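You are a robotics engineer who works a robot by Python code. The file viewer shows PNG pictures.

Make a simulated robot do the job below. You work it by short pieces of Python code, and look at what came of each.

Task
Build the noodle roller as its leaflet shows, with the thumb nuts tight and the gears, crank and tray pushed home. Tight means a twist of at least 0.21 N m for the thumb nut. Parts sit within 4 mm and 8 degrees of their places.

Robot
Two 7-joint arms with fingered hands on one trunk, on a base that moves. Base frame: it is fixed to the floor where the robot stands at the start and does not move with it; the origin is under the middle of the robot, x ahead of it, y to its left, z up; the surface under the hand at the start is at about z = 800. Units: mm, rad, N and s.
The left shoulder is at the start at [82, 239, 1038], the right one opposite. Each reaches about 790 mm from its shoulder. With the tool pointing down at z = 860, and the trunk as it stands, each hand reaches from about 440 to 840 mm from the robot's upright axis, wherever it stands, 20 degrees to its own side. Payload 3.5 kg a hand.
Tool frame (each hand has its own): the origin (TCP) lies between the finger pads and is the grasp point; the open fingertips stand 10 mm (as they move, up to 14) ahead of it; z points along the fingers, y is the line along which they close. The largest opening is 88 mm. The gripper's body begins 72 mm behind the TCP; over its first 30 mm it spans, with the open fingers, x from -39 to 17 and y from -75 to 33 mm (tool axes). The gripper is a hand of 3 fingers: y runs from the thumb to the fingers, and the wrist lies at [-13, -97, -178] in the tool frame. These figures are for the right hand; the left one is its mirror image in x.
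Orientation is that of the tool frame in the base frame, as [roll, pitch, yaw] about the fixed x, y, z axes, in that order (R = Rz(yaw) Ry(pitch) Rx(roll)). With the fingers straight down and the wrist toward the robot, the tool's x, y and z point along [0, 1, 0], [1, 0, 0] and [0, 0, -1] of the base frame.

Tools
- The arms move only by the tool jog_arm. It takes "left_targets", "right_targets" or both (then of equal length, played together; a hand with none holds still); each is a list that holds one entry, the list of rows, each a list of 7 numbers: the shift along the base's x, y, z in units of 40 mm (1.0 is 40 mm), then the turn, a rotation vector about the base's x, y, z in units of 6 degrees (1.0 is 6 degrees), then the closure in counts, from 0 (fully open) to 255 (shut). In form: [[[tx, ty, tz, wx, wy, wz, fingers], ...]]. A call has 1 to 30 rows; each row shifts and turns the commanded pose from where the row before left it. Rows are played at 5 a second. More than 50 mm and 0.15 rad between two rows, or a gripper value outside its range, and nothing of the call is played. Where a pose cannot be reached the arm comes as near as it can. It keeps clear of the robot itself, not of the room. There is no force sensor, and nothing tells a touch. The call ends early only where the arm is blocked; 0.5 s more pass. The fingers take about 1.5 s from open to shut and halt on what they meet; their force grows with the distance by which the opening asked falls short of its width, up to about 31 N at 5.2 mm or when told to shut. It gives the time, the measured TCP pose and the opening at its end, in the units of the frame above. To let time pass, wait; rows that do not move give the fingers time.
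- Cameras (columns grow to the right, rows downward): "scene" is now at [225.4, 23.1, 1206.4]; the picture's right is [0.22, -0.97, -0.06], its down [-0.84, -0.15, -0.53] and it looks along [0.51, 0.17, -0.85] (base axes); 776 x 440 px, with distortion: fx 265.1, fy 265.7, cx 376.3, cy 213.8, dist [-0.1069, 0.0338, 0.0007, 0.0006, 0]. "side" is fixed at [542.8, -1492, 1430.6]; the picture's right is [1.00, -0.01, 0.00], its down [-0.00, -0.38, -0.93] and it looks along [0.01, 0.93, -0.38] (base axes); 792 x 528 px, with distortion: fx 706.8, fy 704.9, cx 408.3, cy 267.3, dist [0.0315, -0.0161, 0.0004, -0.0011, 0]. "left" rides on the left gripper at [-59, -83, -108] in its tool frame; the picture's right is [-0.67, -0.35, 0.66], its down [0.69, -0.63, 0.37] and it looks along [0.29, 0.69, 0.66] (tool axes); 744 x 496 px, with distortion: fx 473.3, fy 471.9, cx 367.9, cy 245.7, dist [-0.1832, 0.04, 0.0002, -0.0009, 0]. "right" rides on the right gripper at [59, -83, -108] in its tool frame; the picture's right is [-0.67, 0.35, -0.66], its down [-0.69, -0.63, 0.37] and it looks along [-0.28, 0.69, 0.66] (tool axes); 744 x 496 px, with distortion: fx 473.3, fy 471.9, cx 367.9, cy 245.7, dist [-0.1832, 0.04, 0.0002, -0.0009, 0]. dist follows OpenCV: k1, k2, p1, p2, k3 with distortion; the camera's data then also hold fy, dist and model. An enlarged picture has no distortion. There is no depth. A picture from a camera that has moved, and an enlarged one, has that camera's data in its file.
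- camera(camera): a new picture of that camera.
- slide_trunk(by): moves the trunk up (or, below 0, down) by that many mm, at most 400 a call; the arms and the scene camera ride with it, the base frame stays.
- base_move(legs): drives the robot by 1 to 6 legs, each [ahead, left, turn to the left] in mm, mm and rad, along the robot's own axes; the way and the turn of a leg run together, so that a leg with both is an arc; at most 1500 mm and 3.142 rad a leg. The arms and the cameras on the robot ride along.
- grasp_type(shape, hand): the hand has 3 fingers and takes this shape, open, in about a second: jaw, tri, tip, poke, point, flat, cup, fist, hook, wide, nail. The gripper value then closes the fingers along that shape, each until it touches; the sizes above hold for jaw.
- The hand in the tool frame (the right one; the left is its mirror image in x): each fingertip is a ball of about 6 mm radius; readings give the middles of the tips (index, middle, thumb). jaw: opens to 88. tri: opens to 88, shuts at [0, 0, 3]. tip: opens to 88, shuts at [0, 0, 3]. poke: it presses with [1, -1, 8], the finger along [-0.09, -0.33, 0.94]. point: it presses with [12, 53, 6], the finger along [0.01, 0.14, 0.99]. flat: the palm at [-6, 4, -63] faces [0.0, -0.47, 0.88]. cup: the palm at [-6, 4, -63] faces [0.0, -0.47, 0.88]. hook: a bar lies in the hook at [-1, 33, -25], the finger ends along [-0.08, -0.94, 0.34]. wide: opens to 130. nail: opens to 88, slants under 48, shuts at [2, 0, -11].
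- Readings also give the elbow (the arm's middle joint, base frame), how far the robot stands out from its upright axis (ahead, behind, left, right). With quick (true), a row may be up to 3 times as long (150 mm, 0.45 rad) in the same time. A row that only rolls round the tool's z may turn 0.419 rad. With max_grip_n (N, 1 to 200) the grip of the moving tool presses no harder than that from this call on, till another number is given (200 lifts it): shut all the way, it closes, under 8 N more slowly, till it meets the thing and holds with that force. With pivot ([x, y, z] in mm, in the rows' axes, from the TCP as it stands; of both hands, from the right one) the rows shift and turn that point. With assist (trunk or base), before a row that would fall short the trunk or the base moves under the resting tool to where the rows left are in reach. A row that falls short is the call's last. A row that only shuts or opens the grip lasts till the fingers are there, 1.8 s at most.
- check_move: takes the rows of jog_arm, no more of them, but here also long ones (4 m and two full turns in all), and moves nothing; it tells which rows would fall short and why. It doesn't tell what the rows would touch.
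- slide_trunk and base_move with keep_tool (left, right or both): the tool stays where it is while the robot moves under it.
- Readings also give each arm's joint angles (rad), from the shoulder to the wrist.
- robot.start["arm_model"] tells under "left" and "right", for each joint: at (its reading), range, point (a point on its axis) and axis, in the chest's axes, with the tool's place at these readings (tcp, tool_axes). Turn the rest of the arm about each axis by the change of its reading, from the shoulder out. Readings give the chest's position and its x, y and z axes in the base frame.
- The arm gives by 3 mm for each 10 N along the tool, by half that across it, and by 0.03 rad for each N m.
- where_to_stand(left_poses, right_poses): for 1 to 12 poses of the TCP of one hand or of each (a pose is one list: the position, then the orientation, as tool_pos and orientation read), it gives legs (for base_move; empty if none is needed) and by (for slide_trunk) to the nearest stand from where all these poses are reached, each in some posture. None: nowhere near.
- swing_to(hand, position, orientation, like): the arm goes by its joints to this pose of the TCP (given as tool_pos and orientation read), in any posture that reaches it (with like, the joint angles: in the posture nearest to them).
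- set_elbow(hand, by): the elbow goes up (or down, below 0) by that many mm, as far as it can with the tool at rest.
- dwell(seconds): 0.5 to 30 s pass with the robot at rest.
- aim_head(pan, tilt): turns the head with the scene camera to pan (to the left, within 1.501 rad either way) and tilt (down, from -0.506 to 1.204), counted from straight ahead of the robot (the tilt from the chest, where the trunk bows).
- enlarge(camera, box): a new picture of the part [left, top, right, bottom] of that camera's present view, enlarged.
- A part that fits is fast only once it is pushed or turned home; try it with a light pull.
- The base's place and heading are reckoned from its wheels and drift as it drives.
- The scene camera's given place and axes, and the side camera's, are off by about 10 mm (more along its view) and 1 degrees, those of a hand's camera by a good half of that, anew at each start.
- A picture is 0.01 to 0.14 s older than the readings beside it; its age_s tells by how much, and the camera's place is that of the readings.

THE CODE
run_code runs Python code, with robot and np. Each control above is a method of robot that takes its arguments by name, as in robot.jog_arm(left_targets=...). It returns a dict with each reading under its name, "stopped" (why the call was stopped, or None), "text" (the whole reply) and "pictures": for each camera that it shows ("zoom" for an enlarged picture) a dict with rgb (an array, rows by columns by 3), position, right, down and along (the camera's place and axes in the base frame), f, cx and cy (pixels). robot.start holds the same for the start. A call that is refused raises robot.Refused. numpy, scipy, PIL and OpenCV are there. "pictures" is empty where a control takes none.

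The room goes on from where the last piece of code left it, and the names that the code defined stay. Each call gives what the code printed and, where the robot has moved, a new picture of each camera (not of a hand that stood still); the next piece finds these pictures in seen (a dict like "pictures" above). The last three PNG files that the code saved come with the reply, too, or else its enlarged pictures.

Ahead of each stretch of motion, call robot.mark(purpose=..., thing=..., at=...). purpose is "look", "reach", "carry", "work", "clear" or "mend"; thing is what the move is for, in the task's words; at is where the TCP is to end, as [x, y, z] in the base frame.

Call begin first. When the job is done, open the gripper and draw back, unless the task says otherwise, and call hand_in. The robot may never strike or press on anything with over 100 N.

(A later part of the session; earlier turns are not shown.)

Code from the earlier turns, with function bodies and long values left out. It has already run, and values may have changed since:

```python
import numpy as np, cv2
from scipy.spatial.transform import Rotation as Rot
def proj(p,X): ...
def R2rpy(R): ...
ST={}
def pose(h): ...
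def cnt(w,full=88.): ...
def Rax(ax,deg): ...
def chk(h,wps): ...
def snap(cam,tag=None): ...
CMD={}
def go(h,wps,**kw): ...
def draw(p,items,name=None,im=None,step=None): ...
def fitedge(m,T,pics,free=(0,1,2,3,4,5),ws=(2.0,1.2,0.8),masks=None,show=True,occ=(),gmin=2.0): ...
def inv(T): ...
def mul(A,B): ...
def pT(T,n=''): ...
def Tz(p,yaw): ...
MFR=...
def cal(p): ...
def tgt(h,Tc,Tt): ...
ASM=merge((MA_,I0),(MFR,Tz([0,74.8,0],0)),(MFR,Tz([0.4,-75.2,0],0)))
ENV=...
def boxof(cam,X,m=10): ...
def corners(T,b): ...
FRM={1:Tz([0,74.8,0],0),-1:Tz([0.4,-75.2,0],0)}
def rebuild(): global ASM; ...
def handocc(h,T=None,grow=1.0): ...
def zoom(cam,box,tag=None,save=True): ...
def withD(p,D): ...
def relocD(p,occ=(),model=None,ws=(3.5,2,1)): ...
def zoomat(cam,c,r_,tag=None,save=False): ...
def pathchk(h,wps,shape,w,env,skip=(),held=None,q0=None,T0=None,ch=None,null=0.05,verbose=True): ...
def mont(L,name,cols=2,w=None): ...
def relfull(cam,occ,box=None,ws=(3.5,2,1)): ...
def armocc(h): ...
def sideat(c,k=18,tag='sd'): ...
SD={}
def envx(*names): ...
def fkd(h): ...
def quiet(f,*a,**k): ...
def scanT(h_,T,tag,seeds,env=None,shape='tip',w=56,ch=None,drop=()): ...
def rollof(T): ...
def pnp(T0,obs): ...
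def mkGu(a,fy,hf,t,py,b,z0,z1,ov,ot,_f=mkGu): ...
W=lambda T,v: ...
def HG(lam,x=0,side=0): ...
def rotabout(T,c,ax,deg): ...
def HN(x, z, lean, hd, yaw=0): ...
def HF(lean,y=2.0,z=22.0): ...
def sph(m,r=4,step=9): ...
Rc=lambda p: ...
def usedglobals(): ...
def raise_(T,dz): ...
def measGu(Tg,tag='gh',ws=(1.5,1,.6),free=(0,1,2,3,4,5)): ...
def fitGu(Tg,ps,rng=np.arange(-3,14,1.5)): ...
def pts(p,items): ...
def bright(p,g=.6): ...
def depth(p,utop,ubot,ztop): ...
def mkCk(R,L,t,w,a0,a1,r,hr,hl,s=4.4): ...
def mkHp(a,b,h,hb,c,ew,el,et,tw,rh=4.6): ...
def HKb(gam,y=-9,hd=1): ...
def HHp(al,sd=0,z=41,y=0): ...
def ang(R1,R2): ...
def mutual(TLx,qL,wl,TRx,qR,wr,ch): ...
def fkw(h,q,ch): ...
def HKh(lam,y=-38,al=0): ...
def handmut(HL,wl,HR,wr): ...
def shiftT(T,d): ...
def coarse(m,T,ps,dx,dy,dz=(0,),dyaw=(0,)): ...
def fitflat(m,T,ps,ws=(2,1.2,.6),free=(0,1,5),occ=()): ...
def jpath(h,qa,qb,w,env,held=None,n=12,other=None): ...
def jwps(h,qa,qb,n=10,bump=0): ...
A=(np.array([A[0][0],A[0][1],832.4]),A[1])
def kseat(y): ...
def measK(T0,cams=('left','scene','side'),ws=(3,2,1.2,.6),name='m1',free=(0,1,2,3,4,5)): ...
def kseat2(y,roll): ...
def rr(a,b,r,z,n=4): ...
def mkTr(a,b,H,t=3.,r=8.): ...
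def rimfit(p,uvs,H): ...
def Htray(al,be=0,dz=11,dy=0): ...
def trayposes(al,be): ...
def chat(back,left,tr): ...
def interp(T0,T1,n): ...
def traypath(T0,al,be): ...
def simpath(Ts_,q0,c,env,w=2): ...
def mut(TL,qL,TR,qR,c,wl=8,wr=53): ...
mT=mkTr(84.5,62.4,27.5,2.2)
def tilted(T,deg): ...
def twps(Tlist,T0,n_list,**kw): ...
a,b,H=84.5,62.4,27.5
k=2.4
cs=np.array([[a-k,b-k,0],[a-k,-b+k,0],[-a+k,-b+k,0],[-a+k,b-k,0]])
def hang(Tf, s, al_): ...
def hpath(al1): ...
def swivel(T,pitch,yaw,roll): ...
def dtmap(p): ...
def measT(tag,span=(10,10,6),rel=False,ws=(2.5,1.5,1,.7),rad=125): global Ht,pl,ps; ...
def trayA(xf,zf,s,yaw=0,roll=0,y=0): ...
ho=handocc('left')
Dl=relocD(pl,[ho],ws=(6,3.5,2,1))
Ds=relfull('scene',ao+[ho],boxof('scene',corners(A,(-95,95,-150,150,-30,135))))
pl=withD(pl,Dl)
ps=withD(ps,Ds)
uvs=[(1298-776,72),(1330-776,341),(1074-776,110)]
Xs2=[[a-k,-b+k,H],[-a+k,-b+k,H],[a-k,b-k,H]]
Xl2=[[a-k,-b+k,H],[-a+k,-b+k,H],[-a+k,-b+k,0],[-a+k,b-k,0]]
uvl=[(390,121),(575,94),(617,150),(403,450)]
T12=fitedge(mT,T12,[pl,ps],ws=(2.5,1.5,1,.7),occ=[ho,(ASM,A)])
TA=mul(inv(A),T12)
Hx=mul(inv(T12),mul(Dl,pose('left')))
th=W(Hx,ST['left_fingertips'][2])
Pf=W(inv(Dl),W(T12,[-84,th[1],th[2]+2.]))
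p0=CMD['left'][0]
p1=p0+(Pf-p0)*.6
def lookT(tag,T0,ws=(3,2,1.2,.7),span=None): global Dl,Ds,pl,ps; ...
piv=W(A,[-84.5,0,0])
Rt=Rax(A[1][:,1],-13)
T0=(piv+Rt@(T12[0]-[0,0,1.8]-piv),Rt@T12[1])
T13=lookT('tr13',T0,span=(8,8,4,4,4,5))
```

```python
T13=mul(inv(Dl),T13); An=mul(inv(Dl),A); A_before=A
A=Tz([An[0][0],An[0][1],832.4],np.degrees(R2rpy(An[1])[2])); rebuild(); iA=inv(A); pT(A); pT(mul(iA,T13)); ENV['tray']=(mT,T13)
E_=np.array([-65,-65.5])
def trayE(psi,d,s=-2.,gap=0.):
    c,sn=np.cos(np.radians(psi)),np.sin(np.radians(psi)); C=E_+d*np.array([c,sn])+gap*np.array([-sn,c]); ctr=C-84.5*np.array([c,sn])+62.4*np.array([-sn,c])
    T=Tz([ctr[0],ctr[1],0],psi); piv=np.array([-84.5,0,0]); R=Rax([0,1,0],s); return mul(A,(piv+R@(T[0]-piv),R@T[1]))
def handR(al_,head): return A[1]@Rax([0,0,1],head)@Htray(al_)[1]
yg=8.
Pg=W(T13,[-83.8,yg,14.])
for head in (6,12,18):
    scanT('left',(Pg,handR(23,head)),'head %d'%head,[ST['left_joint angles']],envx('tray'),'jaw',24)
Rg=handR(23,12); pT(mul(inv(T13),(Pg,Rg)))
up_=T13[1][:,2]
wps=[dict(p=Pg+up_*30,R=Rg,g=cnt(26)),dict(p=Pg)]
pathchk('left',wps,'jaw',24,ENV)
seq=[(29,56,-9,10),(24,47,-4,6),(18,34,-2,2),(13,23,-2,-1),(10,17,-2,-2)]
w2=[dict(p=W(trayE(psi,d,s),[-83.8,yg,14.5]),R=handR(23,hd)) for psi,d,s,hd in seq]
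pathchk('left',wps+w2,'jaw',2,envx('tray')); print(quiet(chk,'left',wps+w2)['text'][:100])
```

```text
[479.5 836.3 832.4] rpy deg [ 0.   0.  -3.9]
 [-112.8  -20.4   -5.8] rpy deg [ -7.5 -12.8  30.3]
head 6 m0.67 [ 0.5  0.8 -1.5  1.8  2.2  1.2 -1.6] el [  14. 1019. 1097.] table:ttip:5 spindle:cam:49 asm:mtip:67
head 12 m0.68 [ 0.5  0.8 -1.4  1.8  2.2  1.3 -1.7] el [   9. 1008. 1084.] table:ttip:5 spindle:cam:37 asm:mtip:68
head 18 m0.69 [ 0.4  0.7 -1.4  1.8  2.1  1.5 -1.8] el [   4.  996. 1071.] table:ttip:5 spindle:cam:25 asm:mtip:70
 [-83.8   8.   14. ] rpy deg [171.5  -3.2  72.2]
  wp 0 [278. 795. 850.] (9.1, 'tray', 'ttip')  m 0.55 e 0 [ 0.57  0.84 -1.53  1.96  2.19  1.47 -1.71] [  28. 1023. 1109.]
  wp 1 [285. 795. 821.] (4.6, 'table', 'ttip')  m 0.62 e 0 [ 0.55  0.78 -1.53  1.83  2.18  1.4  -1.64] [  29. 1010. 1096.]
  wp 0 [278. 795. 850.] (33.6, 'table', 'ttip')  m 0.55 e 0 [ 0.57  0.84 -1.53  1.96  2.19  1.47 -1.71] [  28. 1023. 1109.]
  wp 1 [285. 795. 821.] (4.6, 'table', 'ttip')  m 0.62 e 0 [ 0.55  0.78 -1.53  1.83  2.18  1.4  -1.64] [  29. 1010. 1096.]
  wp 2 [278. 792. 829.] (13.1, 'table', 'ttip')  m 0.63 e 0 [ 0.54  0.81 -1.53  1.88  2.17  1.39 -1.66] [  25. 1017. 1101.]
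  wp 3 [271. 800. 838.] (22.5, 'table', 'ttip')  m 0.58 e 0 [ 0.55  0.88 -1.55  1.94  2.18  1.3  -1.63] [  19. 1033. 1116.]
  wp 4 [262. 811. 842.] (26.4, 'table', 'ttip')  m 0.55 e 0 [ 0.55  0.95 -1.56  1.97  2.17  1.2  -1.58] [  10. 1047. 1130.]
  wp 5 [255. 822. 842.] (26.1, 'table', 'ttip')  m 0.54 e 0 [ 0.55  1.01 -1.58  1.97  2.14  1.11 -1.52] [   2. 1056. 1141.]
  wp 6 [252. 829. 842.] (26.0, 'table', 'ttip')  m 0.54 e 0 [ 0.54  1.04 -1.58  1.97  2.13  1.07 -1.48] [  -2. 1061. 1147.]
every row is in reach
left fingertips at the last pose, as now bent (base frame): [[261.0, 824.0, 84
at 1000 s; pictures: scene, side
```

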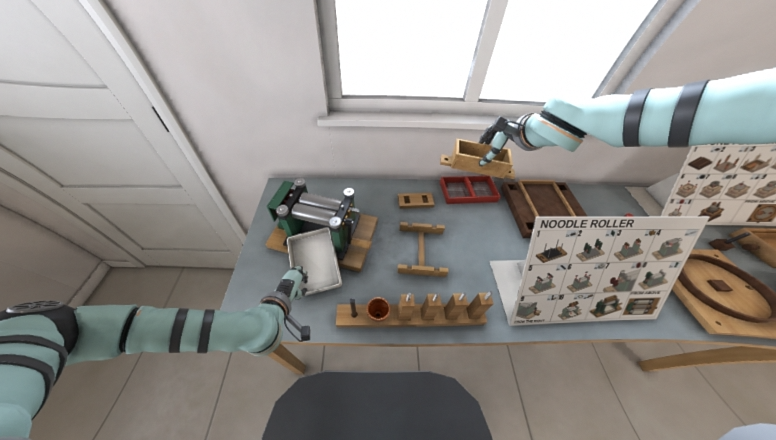

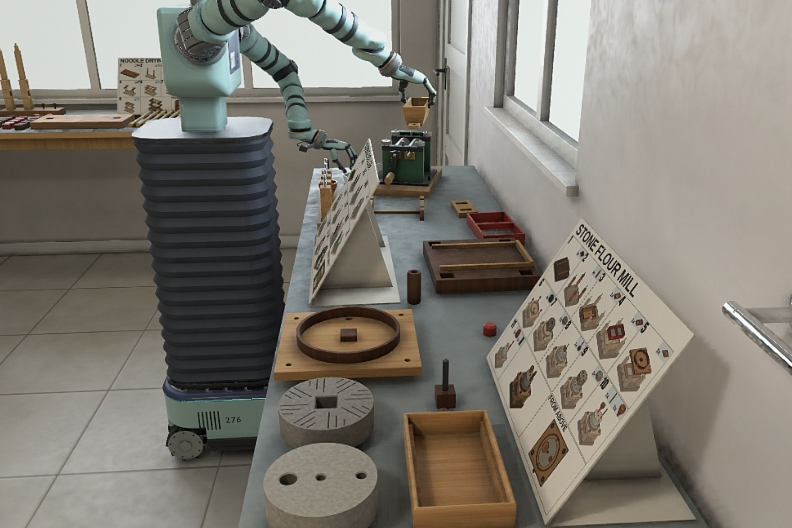

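```python
yg=2.; Pg=W(T13,[-83.8,yg,14.5]); Rg=handR(23,18)
Tc=tgt('left',pose('left'),(Pg,Rg))
robot.mark(purpose='mend',thing='tray',at=[float(x) for x in Pg])
r=go('left',[dict(p=Tc[0]+up_*29,R=Tc[1],g=cnt(24),v=9,w=.07),dict(p=Tc[0]+up_*6,v=6),dict(p=Tc[0],v=3)])
r=go('left',[dict(g=255,gnow=True,n=3)],max_grip_n=22)
T14=lookT('tr14',T13,span=(5,5,4,4,4,5))
```

```text
left p [287.4 788.6 820.6] y [0.895 0.222 0.388] z [ 0.377  0.091 -0.922] w 24.0 q [ 0.54  0.72 -1.52  1.83  2.16  1.55 -1.7 ] elb [  35.  997. 1086.]
t 1002.9 base [-56.7, 569.7, 0.188] chest [-78.3, 564.9, 1291.5]
   left meas-cmd [-1.9 -1.   0.6] [-0.2  -0.05 -0.21]
left p [286.9 788.4 820.5] y [0.894 0.223 0.388] z [ 0.377  0.091 -0.922] w 0.0 q [ 0.54  0.72 -1.52  1.83  2.16  1.55 -1.7 ] elb [  32.  994. 1086.]
t 1004.8 base [-56.7, 569.7, 0.188] chest [-78.7, 564.9, 1291.4]
   left meas-cmd [-2.4 -1.2  0.5] [-0.26 -0.06 -0.16]
search [-0.3 -0.6 -0.3  1.   0.4 -0.3] 2.07
  edges: ['tr14l n262 in0.32', 'tr14s n372 in0.75']
 [-112.8  -20.4   -6. ] rpy deg [ -7.  -12.5  30.3]
corners [array([-71.3,  75.5,   4.9]), array([-11.7, -33.2,  19.7]), array([-154.2, -116.3,  -16.9]), array([-213.8,   -7.6,  -31.7])]
 [-84.6   0.7  12.5] rpy deg [170.9  -3.9  77.9]
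tips [array([-79.9,  -5.2,   9.7]), array([-79.7,   8.4,  12.1]), array([-89.6,   0.9,  10.1])] [[-4.9, 5.4, 3.4], [8.6, 3.0, 1.5], [-1.0, -5.2, 1.6]]
corr [ 1.286 -0.618 -0.406] [-0.11 -0.01 -0.02]
at 1005 s; pictures: scene, left, side, m1.png
```

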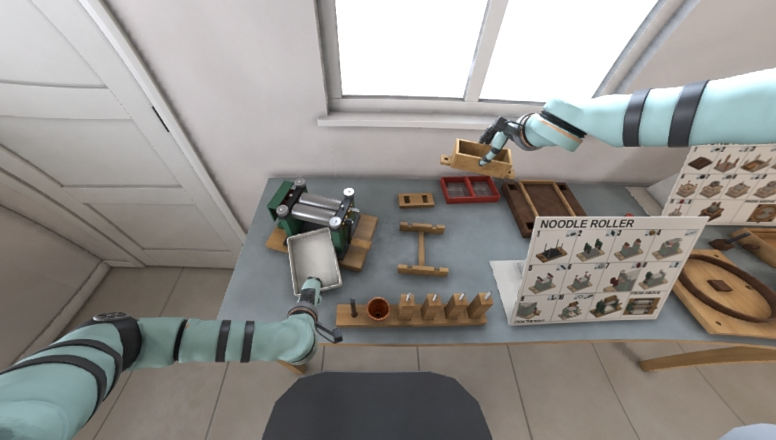

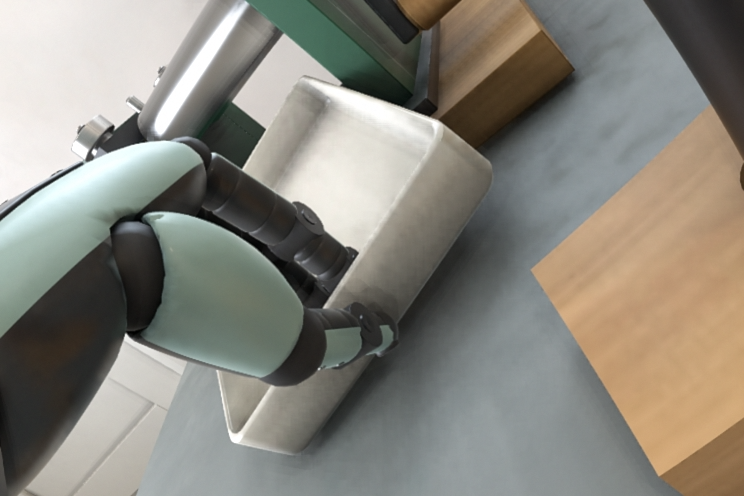

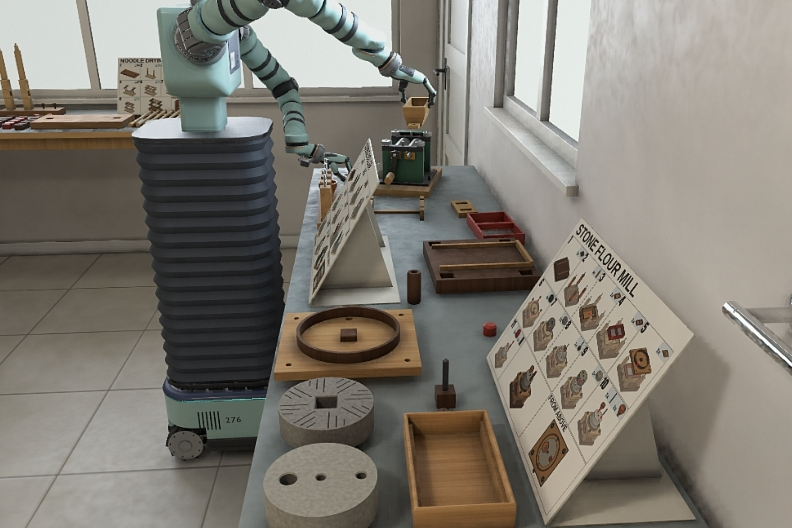

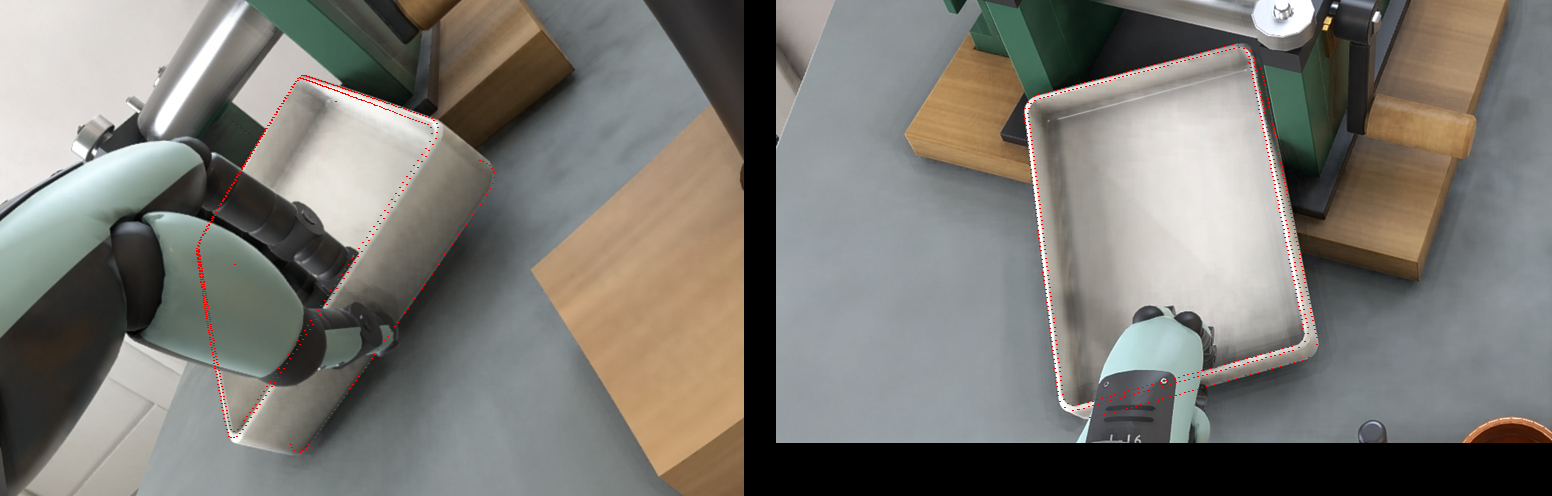

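```python
hp=mul(Dl,pose('left')); gp=mul(inv(T14),hp)[0]; offp=CMD['left'][0]-hp[0]; offR=CMD['left'][1]@hp[1].T; print(gp,offp)
def ew(seq,v=5,w=.04): return [dict(p=W(trayE(psi,d,s,gap),gp)+offp,R=offR@handR(al_,hd),v=v,w=w) for psi,d,s,hd,al_,gap in seq]
wps=ew([(29,56,-9.5,17,22,0),(24,46,-5,13,20,0),(18,34,-2.5,8,18,0),(13,23,-2,4,18,0),(10,17,-2,2,18,0)])
print([ (w_['p']-CMD['left'][0]).round(1) for w_ in wps])
r=go('left',wps)
T15=lookT('tr15',trayE(10,17),span=(7,9,4,4,4,6))
```

```text
[-84.606   0.653  12.542] [ 1.154  1.763 -0.133]
[array([-7.8, -3.2,  6.5]), array([-16. ,   4.6,  14.4]), array([-24.9,  15.9,  19.2]), array([-32.6,  26.9,  20. ]), array([-36.3,  34.2,  19.9])]
left p [253.7 823.3 840. ] y [ 0.95  -0.031  0.309] z [ 0.31  -0.002 -0.951] w 0.0 q [ 0.58  1.   -1.58  2.01  2.28  1.18 -1.62] elb [  10. 1054. 1140.]
t 1008.1 base [-56.7, 569.7, 0.188] chest [-78.4, 565.5, 1291.5]
   left meas-cmd [ 0.7 -0.5  0.1] [ 0.09 -0.11  0.05]
search [ 1.1  2.5  0.5  0.2 -0.4  1.8] 1.76
  edges: ['tr15l n239 in0.85', 'tr15s n381 in0.78']
 [-141.   -13.2   -1.2] rpy deg [-0.3 -2.5 11.8]
corners [array([-71.1,  65.2,   2.1]), array([-45.6, -57. ,   2.7]), array([-210.9,  -91.5,   -4.5]), array([-236.4,   30.7,   -5.1])]
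 [-82.6   1.4  11.5] rpy deg [164.5  -0.5  80.4]
tips [array([-77.2,  -4.3,   9.9]), array([-76.5,   9.6,  10. ]), array([-86.6,   2.6,   8.1])] [[-4.8, 5.7, 3.2], [9.1, 4.1, 2.8], [0.5, -4.9, 2.2]]
corr [ 1.751 -0.542 -0.914] [ 0.14  0.04 -0.06]
at 1008 s; pictures: scene, left, side, m1.png
```

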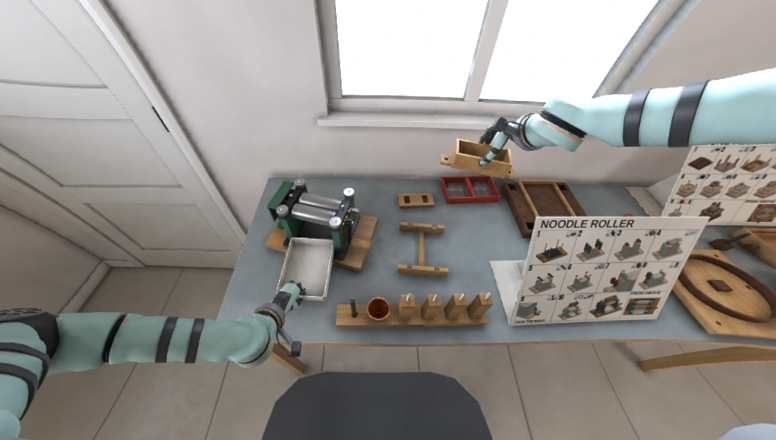

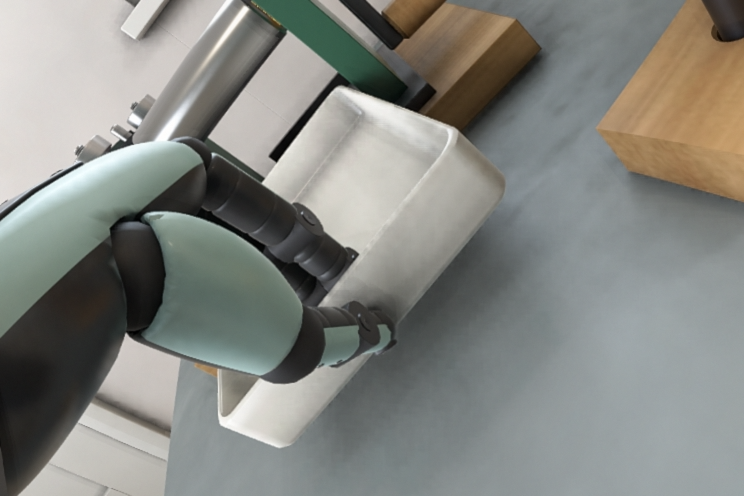

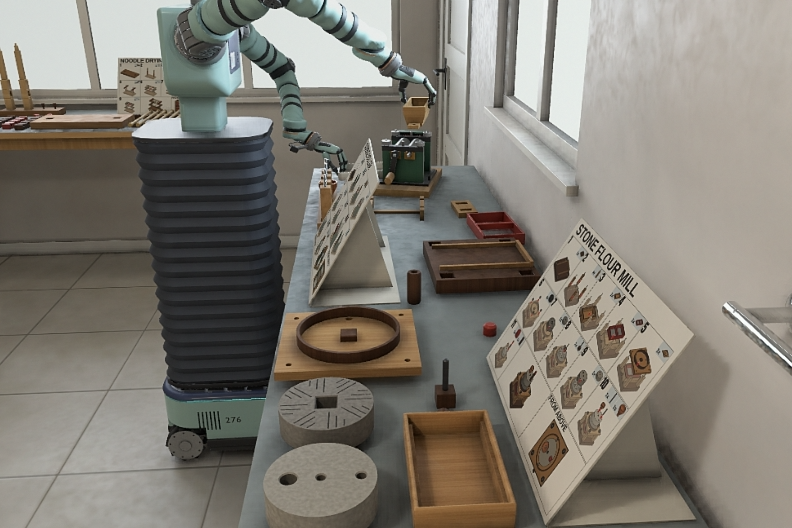

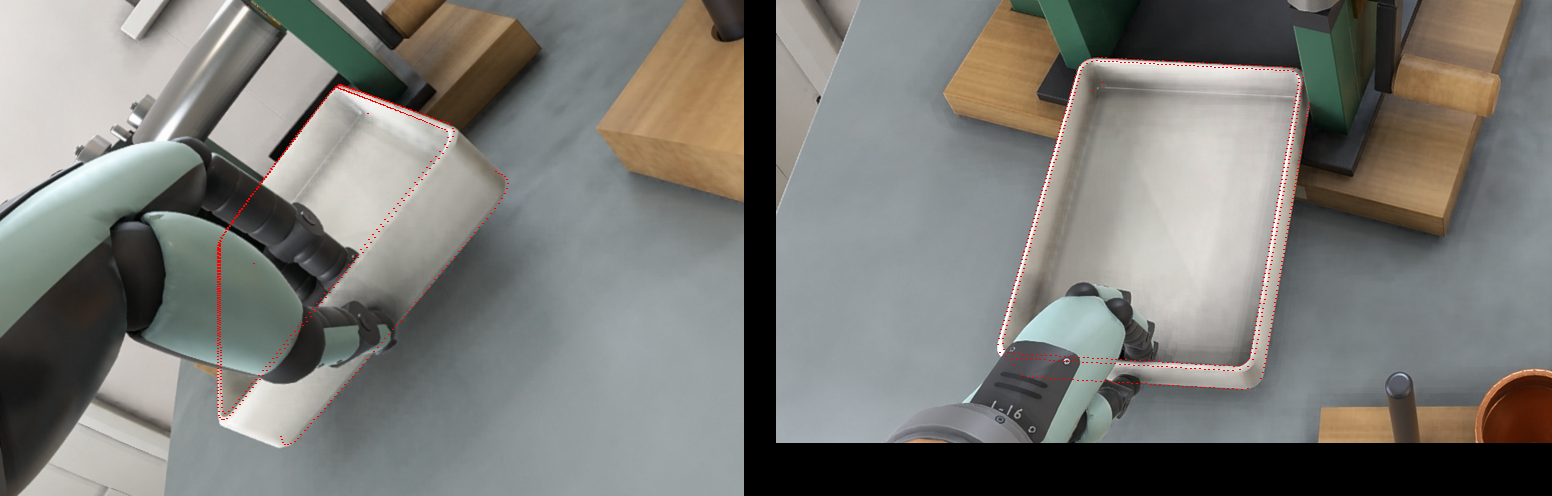

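```python
ey=A[1][:,1]; ex_=A[1][:,0]
r=go('left',[dict(d=-ey*7+[0,0,1.],R=offR@handR(25,-1),v=3,w=.04)])
T16=lookT('tr16',(T15[0]-ey*5,T15[1]),span=(5,7,4,4,5,5))
```

```text
left p [251.5 815.2 840.8] y [ 0.904 -0.077  0.42 ] z [ 0.419 -0.032 -0.907] w 0.0 q [ 0.51  0.99 -1.57  1.97  2.07  1.15 -1.52] elb [  -3. 1053. 1131.]
t 1009.3 base [-56.7, 569.7, 0.188] chest [-78.3, 565.7, 1291.5]
   left meas-cmd [-1.  -1.6 -0.1] [-0.19  0.07 -0.04]
search [ 0.2 -1.3  3.8 -2.1  0.7  2. ] 2.45
  edges: ['tr16l n201 in0.70', 'tr16s n385 in0.81']
 [-141.7  -19.5    2.7] rpy deg [-2.7 -2.  13.7]
corners [array([-74.4,  61.1,   2.7]), array([-45. , -60.1,   8.5]), array([-209.1, -100.1,    2.7]), array([-238.4,   21.1,   -3.2])]
 [-80.   -0.2  12.1] rpy deg [158.7  -2.   75.7]
tips [array([-74.9,  -6.4,  11. ]), array([-73.1,   7.5,  11.3]), array([-83.7,  -0.6,   8.4])] [[-4.8, 5.7, 3.2], [9.1, 4.1, 2.8], [-1.4, -4.6, 2.1]]
corr [ 5.681 -0.906 -0.305] [-0.19  0.97  0.26]
at 1009 s; pictures: scene, left, side, m1.png
```

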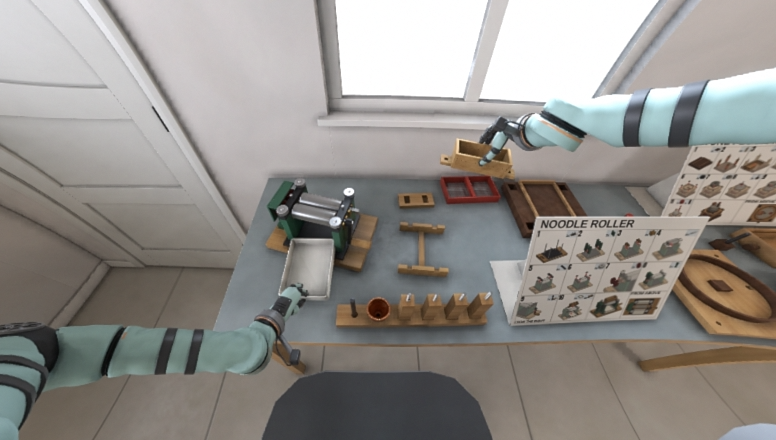

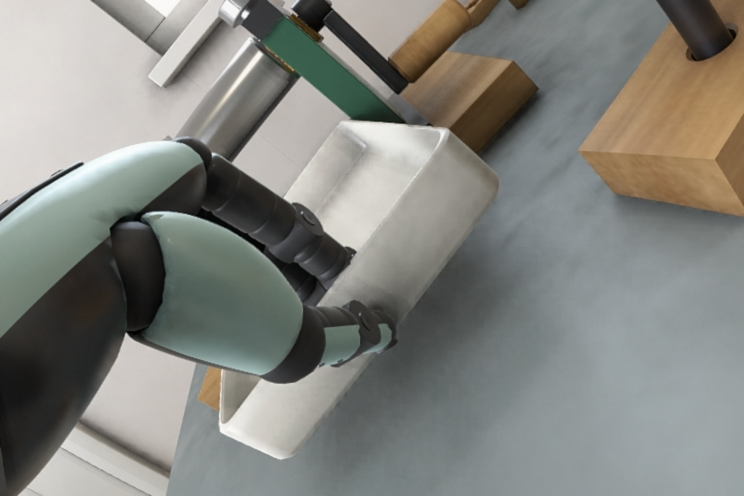

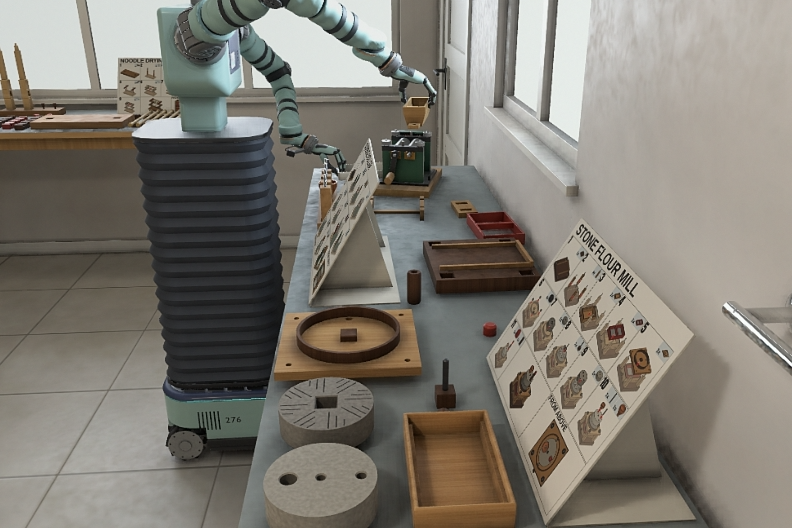

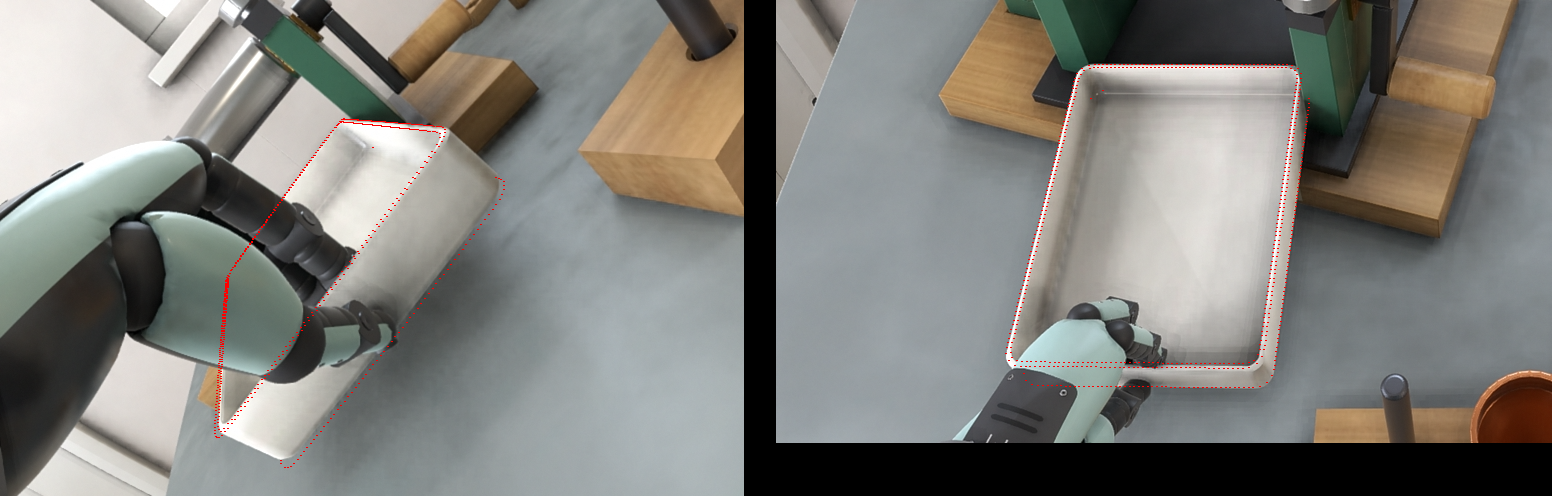

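```python
gp=np.array([-82.6,.8,12.]); 
cur=W(T16,gp); offp=CMD['left'][0]-cur; print(offp, CMD['left'][0]-pose('left')[0])
wps=ew([(9.5,21.5,-1.5,-2,23,0),(5.5,25,-1.5,-2,22,0)],v=4)
print([ (w_['p']-CMD['left'][0]).round(1) for w_ in wps])
r=go('left',wps)
T17=lookT('tr17',trayE(5.5,25,-1.5),span=(5,6,4,4,4,5))
```

```text
[-2.199  3.012 -3.289] [1.032 1.639 0.072]
[array([ 4.1, 10.4, -3.3]), array([11.4, 20.9, -3.1])]
left p [262.9 836.8 837.8] y [ 0.921 -0.096  0.377] z [ 0.376 -0.034 -0.926] w 0.0 q [ 0.56  1.04 -1.57  1.95  2.17  1.04 -1.48] elb [   6. 1061. 1148.]
t 1011.0 base [-56.7, 569.6, 0.188] chest [-78.3, 565.5, 1291.5]
   left meas-cmd [-1.  -0.9  0. ] [-0.1  -0.25 -0.07]
search [ 1.4  0.8 -0.8 -0.1 -2.   0.1] 2.02
  edges: ['tr17l n249 in0.48', 'tr17s n321 in0.87']
 [-128.8   -8.    -1.8] rpy deg [-0.3 -3.6  5.5]
corners [array([-50.8,  62.1,   3.1]), array([-39. , -62.1,   3.7]), array([-206.9,  -78.1,   -6.8]), array([-218.7,   46.1,   -7.4])]
 [-85.7   1.6  13.7] rpy deg [161.4  -0.1  82.9]
tips [array([-79.2,  -3.8,  11.7]), array([-80.2,  11.9,  13.2]), array([-89.4,   2.3,  10.1])] [[-4.6, 6.1, 4.2], [10.9, 3.8, 1.8], [0.2, -4.8, 2.2]]
corr [1.154 0.709 1.324] [ 0.03 -0.05  0.24]
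at 1011 s; pictures: scene, left, side, m1.png
```

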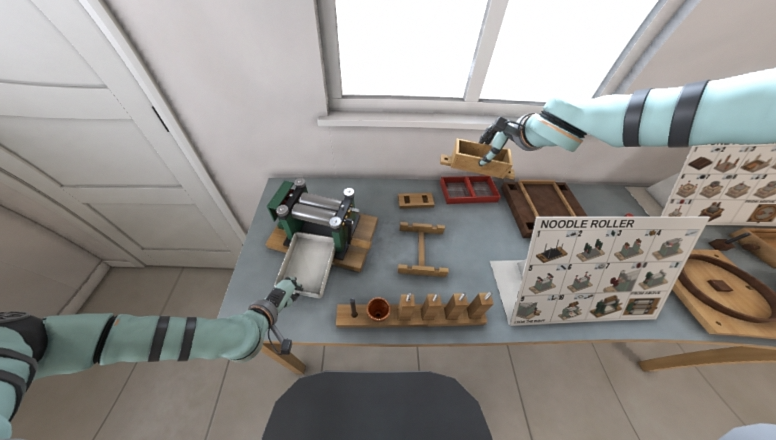

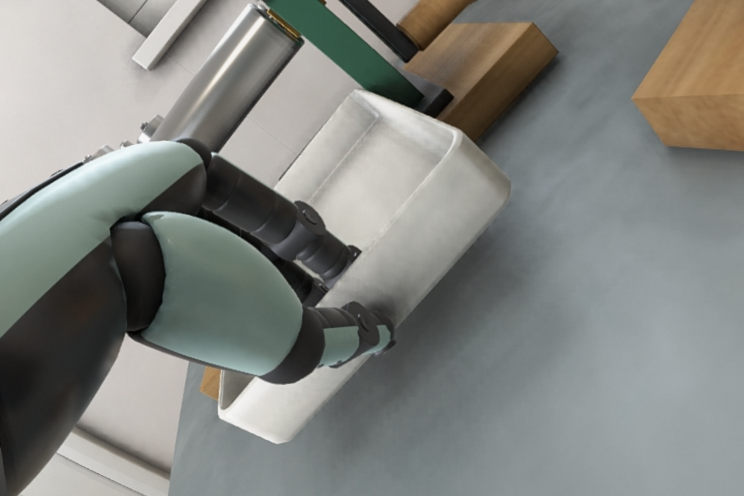

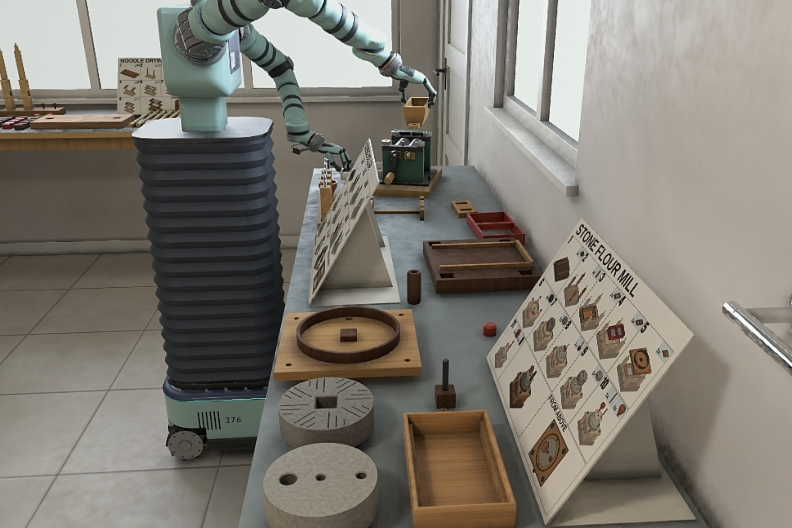

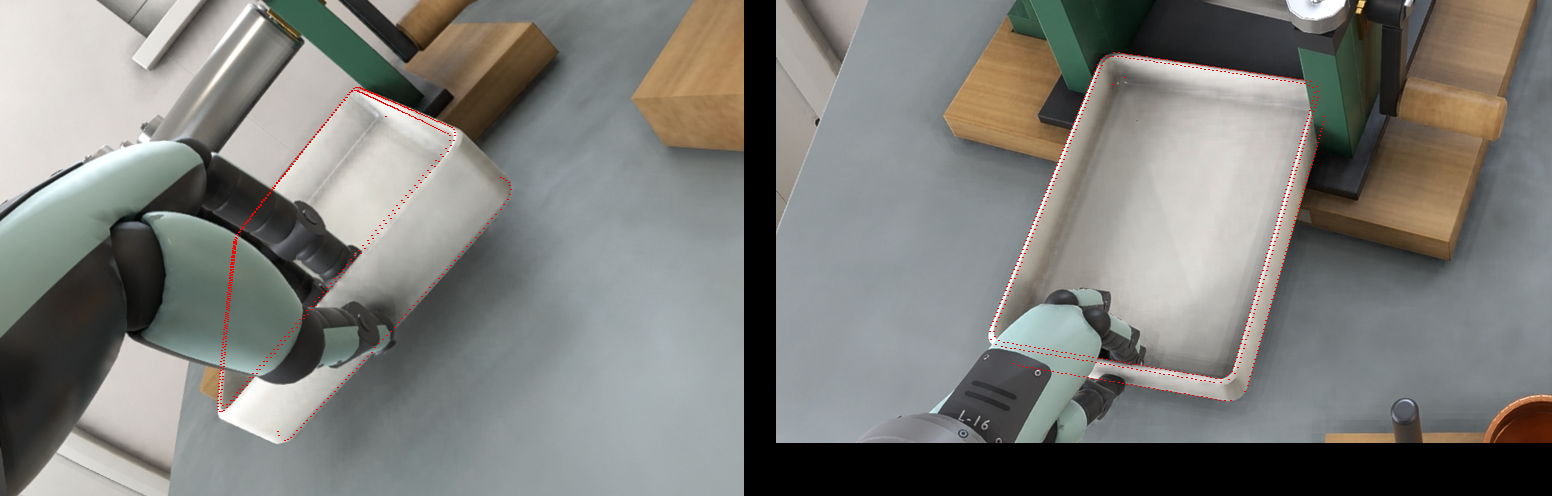

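```python
gp=np.array([-84.,1.2,13.]); offp=CMD['left'][0]-W(T17,gp); print(offp)
def sw(xf,z=1.2,y=0.,hd=-1.5,al_=22,v=6): return dict(p=W(A,[xf-84.5+gp[0],y+gp[1],gp[2]+z])+offp,R=offR@handR(al_,hd),v=v,w=.04)
robot.mark(purpose='work',thing='tray',at=[float(x) for x in W(A,[-93,0,14])])
r=go('left',[sw(-38,-1,-5,v=5),sw(-26,1.5,-.5,v=5),sw(-2,1.5,0,v=6)])
T18=lookT('tr18',trayA(-2,0,0),span=(6,4,3,3,3,3))
```

```text
[-1.867  1.554 -0.579]
left p [306.8 849.5 846.4] y [ 0.923 -0.09   0.373] z [ 0.372 -0.031 -0.928] w 0.0 q [ 0.65  1.02 -1.56  1.87  2.3   0.95 -1.45] elb [  27. 1059. 1158.]
t 1013.4 base [-56.7, 569.7, 0.188] chest [-78.0, 565.5, 1291.5]
   left meas-cmd [-0.8 -1.2  0.1] [-0.08 -0.02 -0.17]
search [-0.5 -1.2  1.1 -0.1 -1.1 -1. ] 1.45
  edges: ['tr18l n309 in0.48', 'tr18s n237 in0.85']
 [-86.2  -0.5   0.2] rpy deg [ 0.  -0.6 -1.1]
corners [array([-0.6, 60.3,  1.2]), array([ -2.9, -64.5,   1.1]), array([-171.9,  -61.3,   -0.7]), array([-169.6,   63.4,   -0.7])]
 [-85.7   0.5  12.5] rpy deg [158.1  -0.2  89.6]
tips [array([-80.5,  -5.2,  11.5]), array([-80.1,  10. ,  10.9]), array([-89.6,   1.6,   9.1])] [[-5.7, 4.5, 2.9], [9.5, 4.6, 3.6], [1.0, -4.8, 1.7]]
corr [ 1.253  0.349 -0.402] [-0.07 -0.6   0.05]
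at 1013 s; pictures: scene, left, side, m1.png
```

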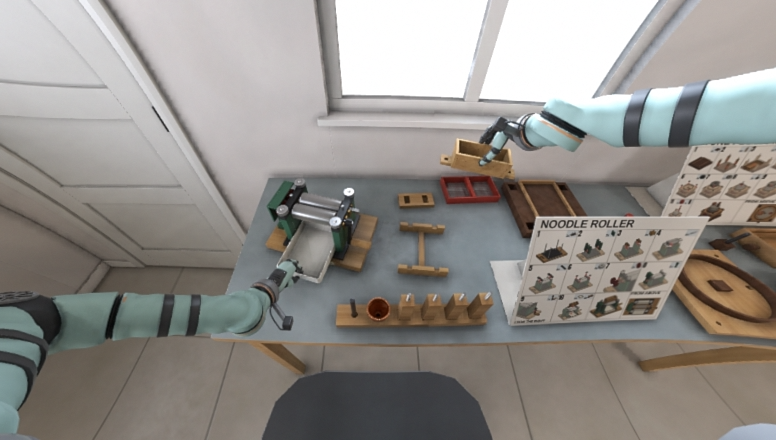

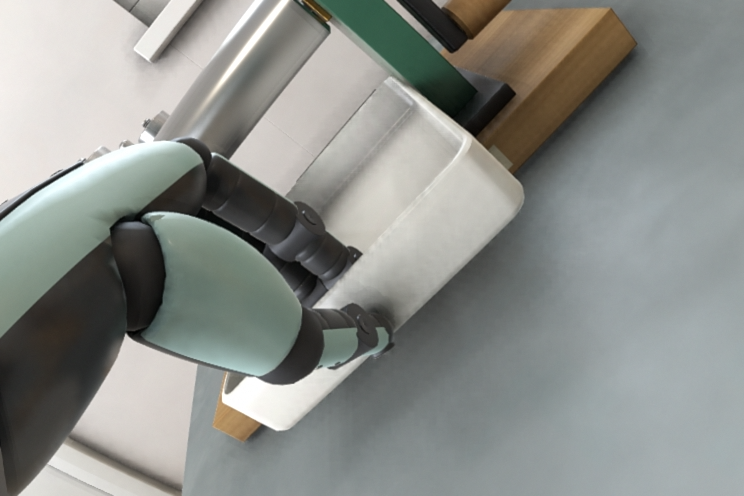

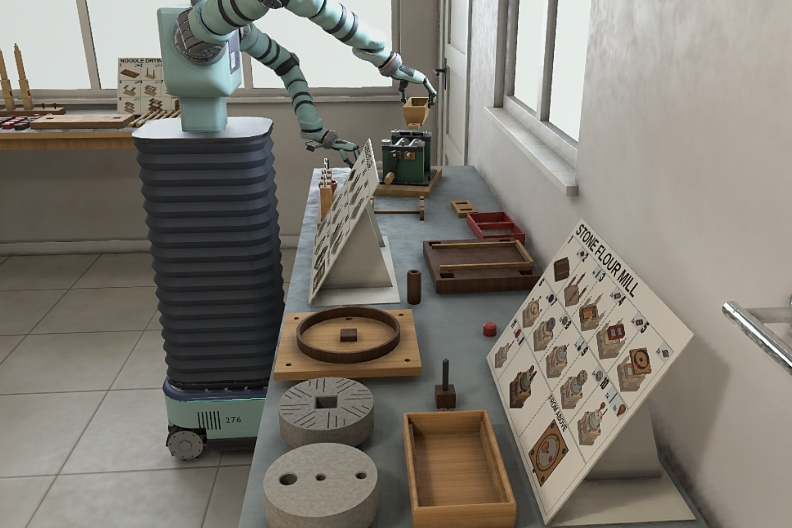

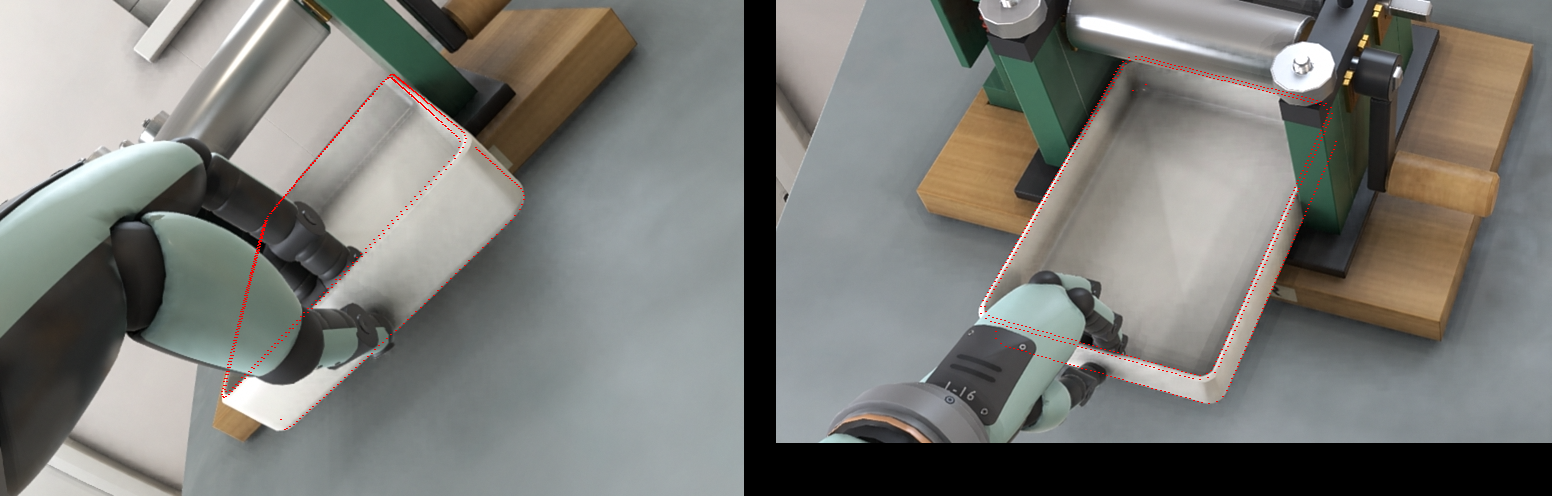

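```python
r=go('left',[sw(66,2.3,-.5,hd=-.5,v=8),sw(74,2.,-.5,hd=-.5,v=3),sw(79,2.,-.5,hd=-.5,v=1.7)])
T19=lookT('tr19',trayA(76,0,0),span=(6,4,3,3,3,3))
```

```text
left p [386.6 844.8 847.2] y [ 0.926 -0.071  0.371] z [ 0.37  -0.02  -0.929] w 0.0 q [ 0.8   0.88 -1.55  1.64  2.49  0.83 -1.45] elb [  77. 1030. 1158.]
t 1016.8 base [-56.8, 569.7, 0.188] chest [-79.0, 563.8, 1291.0]
   left meas-cmd [-1.8  0.1  0.4] [0.11 0.14 0.03]
search [-0.2 -0.2  0.7  0.1  0.   0.3] 1.78
  edges: ['tr19l n313 in0.70', 'tr19s n126 in0.52']
 [-8.9  0.1  1. ] rpy deg [ 0.  -0.   0.5]
corners [array([75.1, 63.2,  1. ]), array([ 76.1, -61.6,   1. ]), array([-92.9, -63. ,   0.9]), array([-93.9,  61.8,   0.9])]
 [-83.7   3.7  13.7] rpy deg [158.1  -0.4  89.3]
tips [array([-79.2,  -1. ,  12.1]), array([-79.3,  11.5,  14. ]), array([-89. ,   2.4,   8.8])] [[-4.7, 3.6, 3.2], [7.8, 4.1, 1.4], [-1.4, -6.7, 2.6]]
corr [0.715 1.113 0.152] [-0.03 -0.17  0.1 ]
at 1017 s; pictures: scene, left, side, m1.png
```

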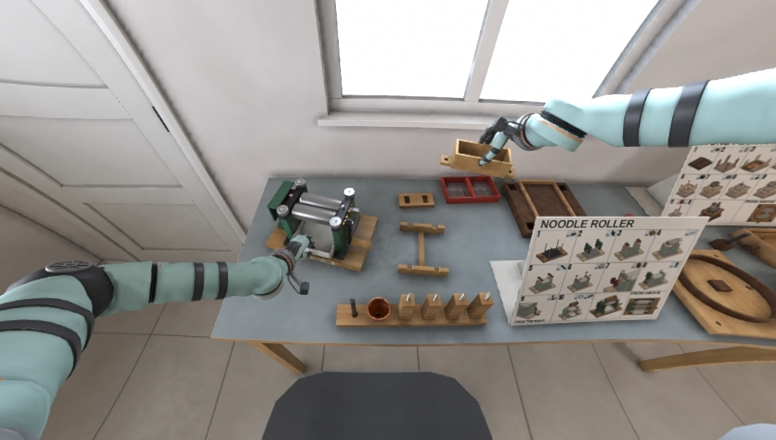

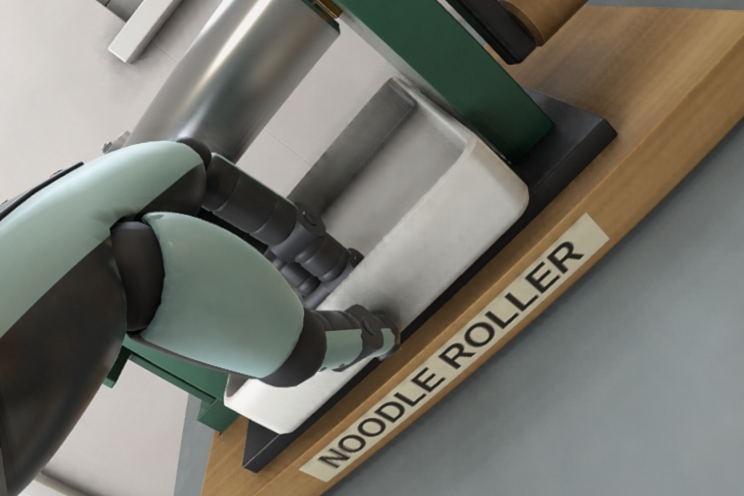

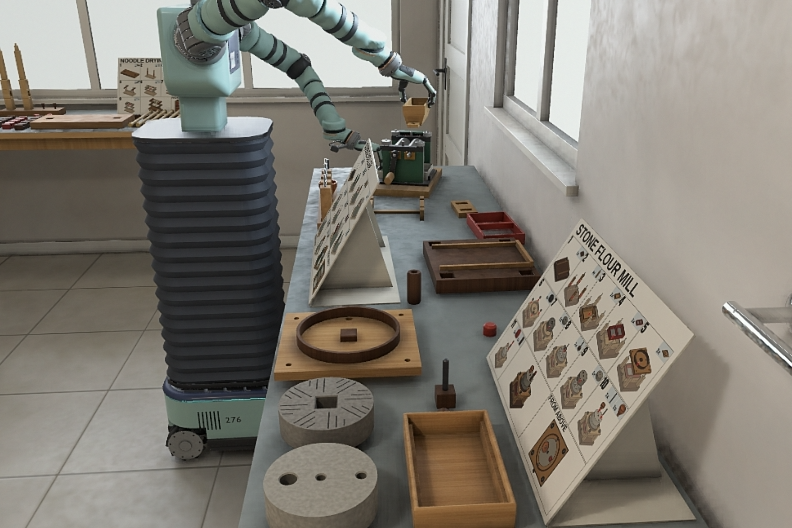

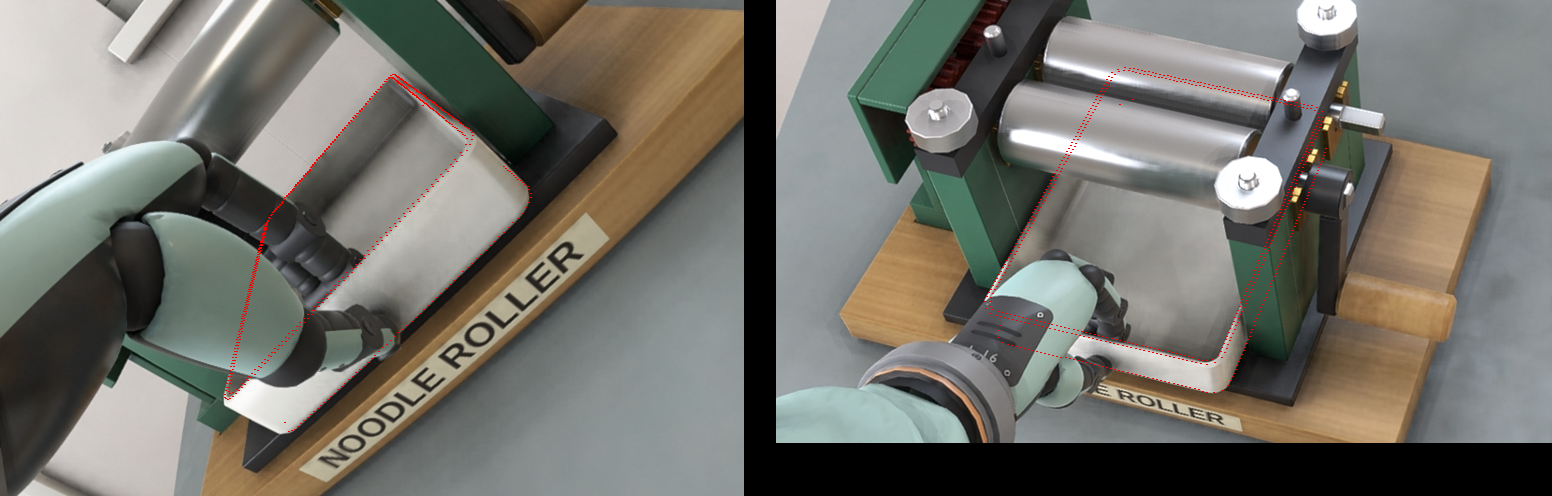

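```python
sdz=sideat(W(A,[70,-50,15]),14,'trsd'); q=withD(sdz,mul(A,SD['rel']))
sd2=zoom('side',[372,122,452,200],'trsd2',False)
mont([sdz,draw(q,[(mT,T19),(ASM,A)]),sd2],'m1')
```

```text
at 1017 s; pictures: m1.png
```

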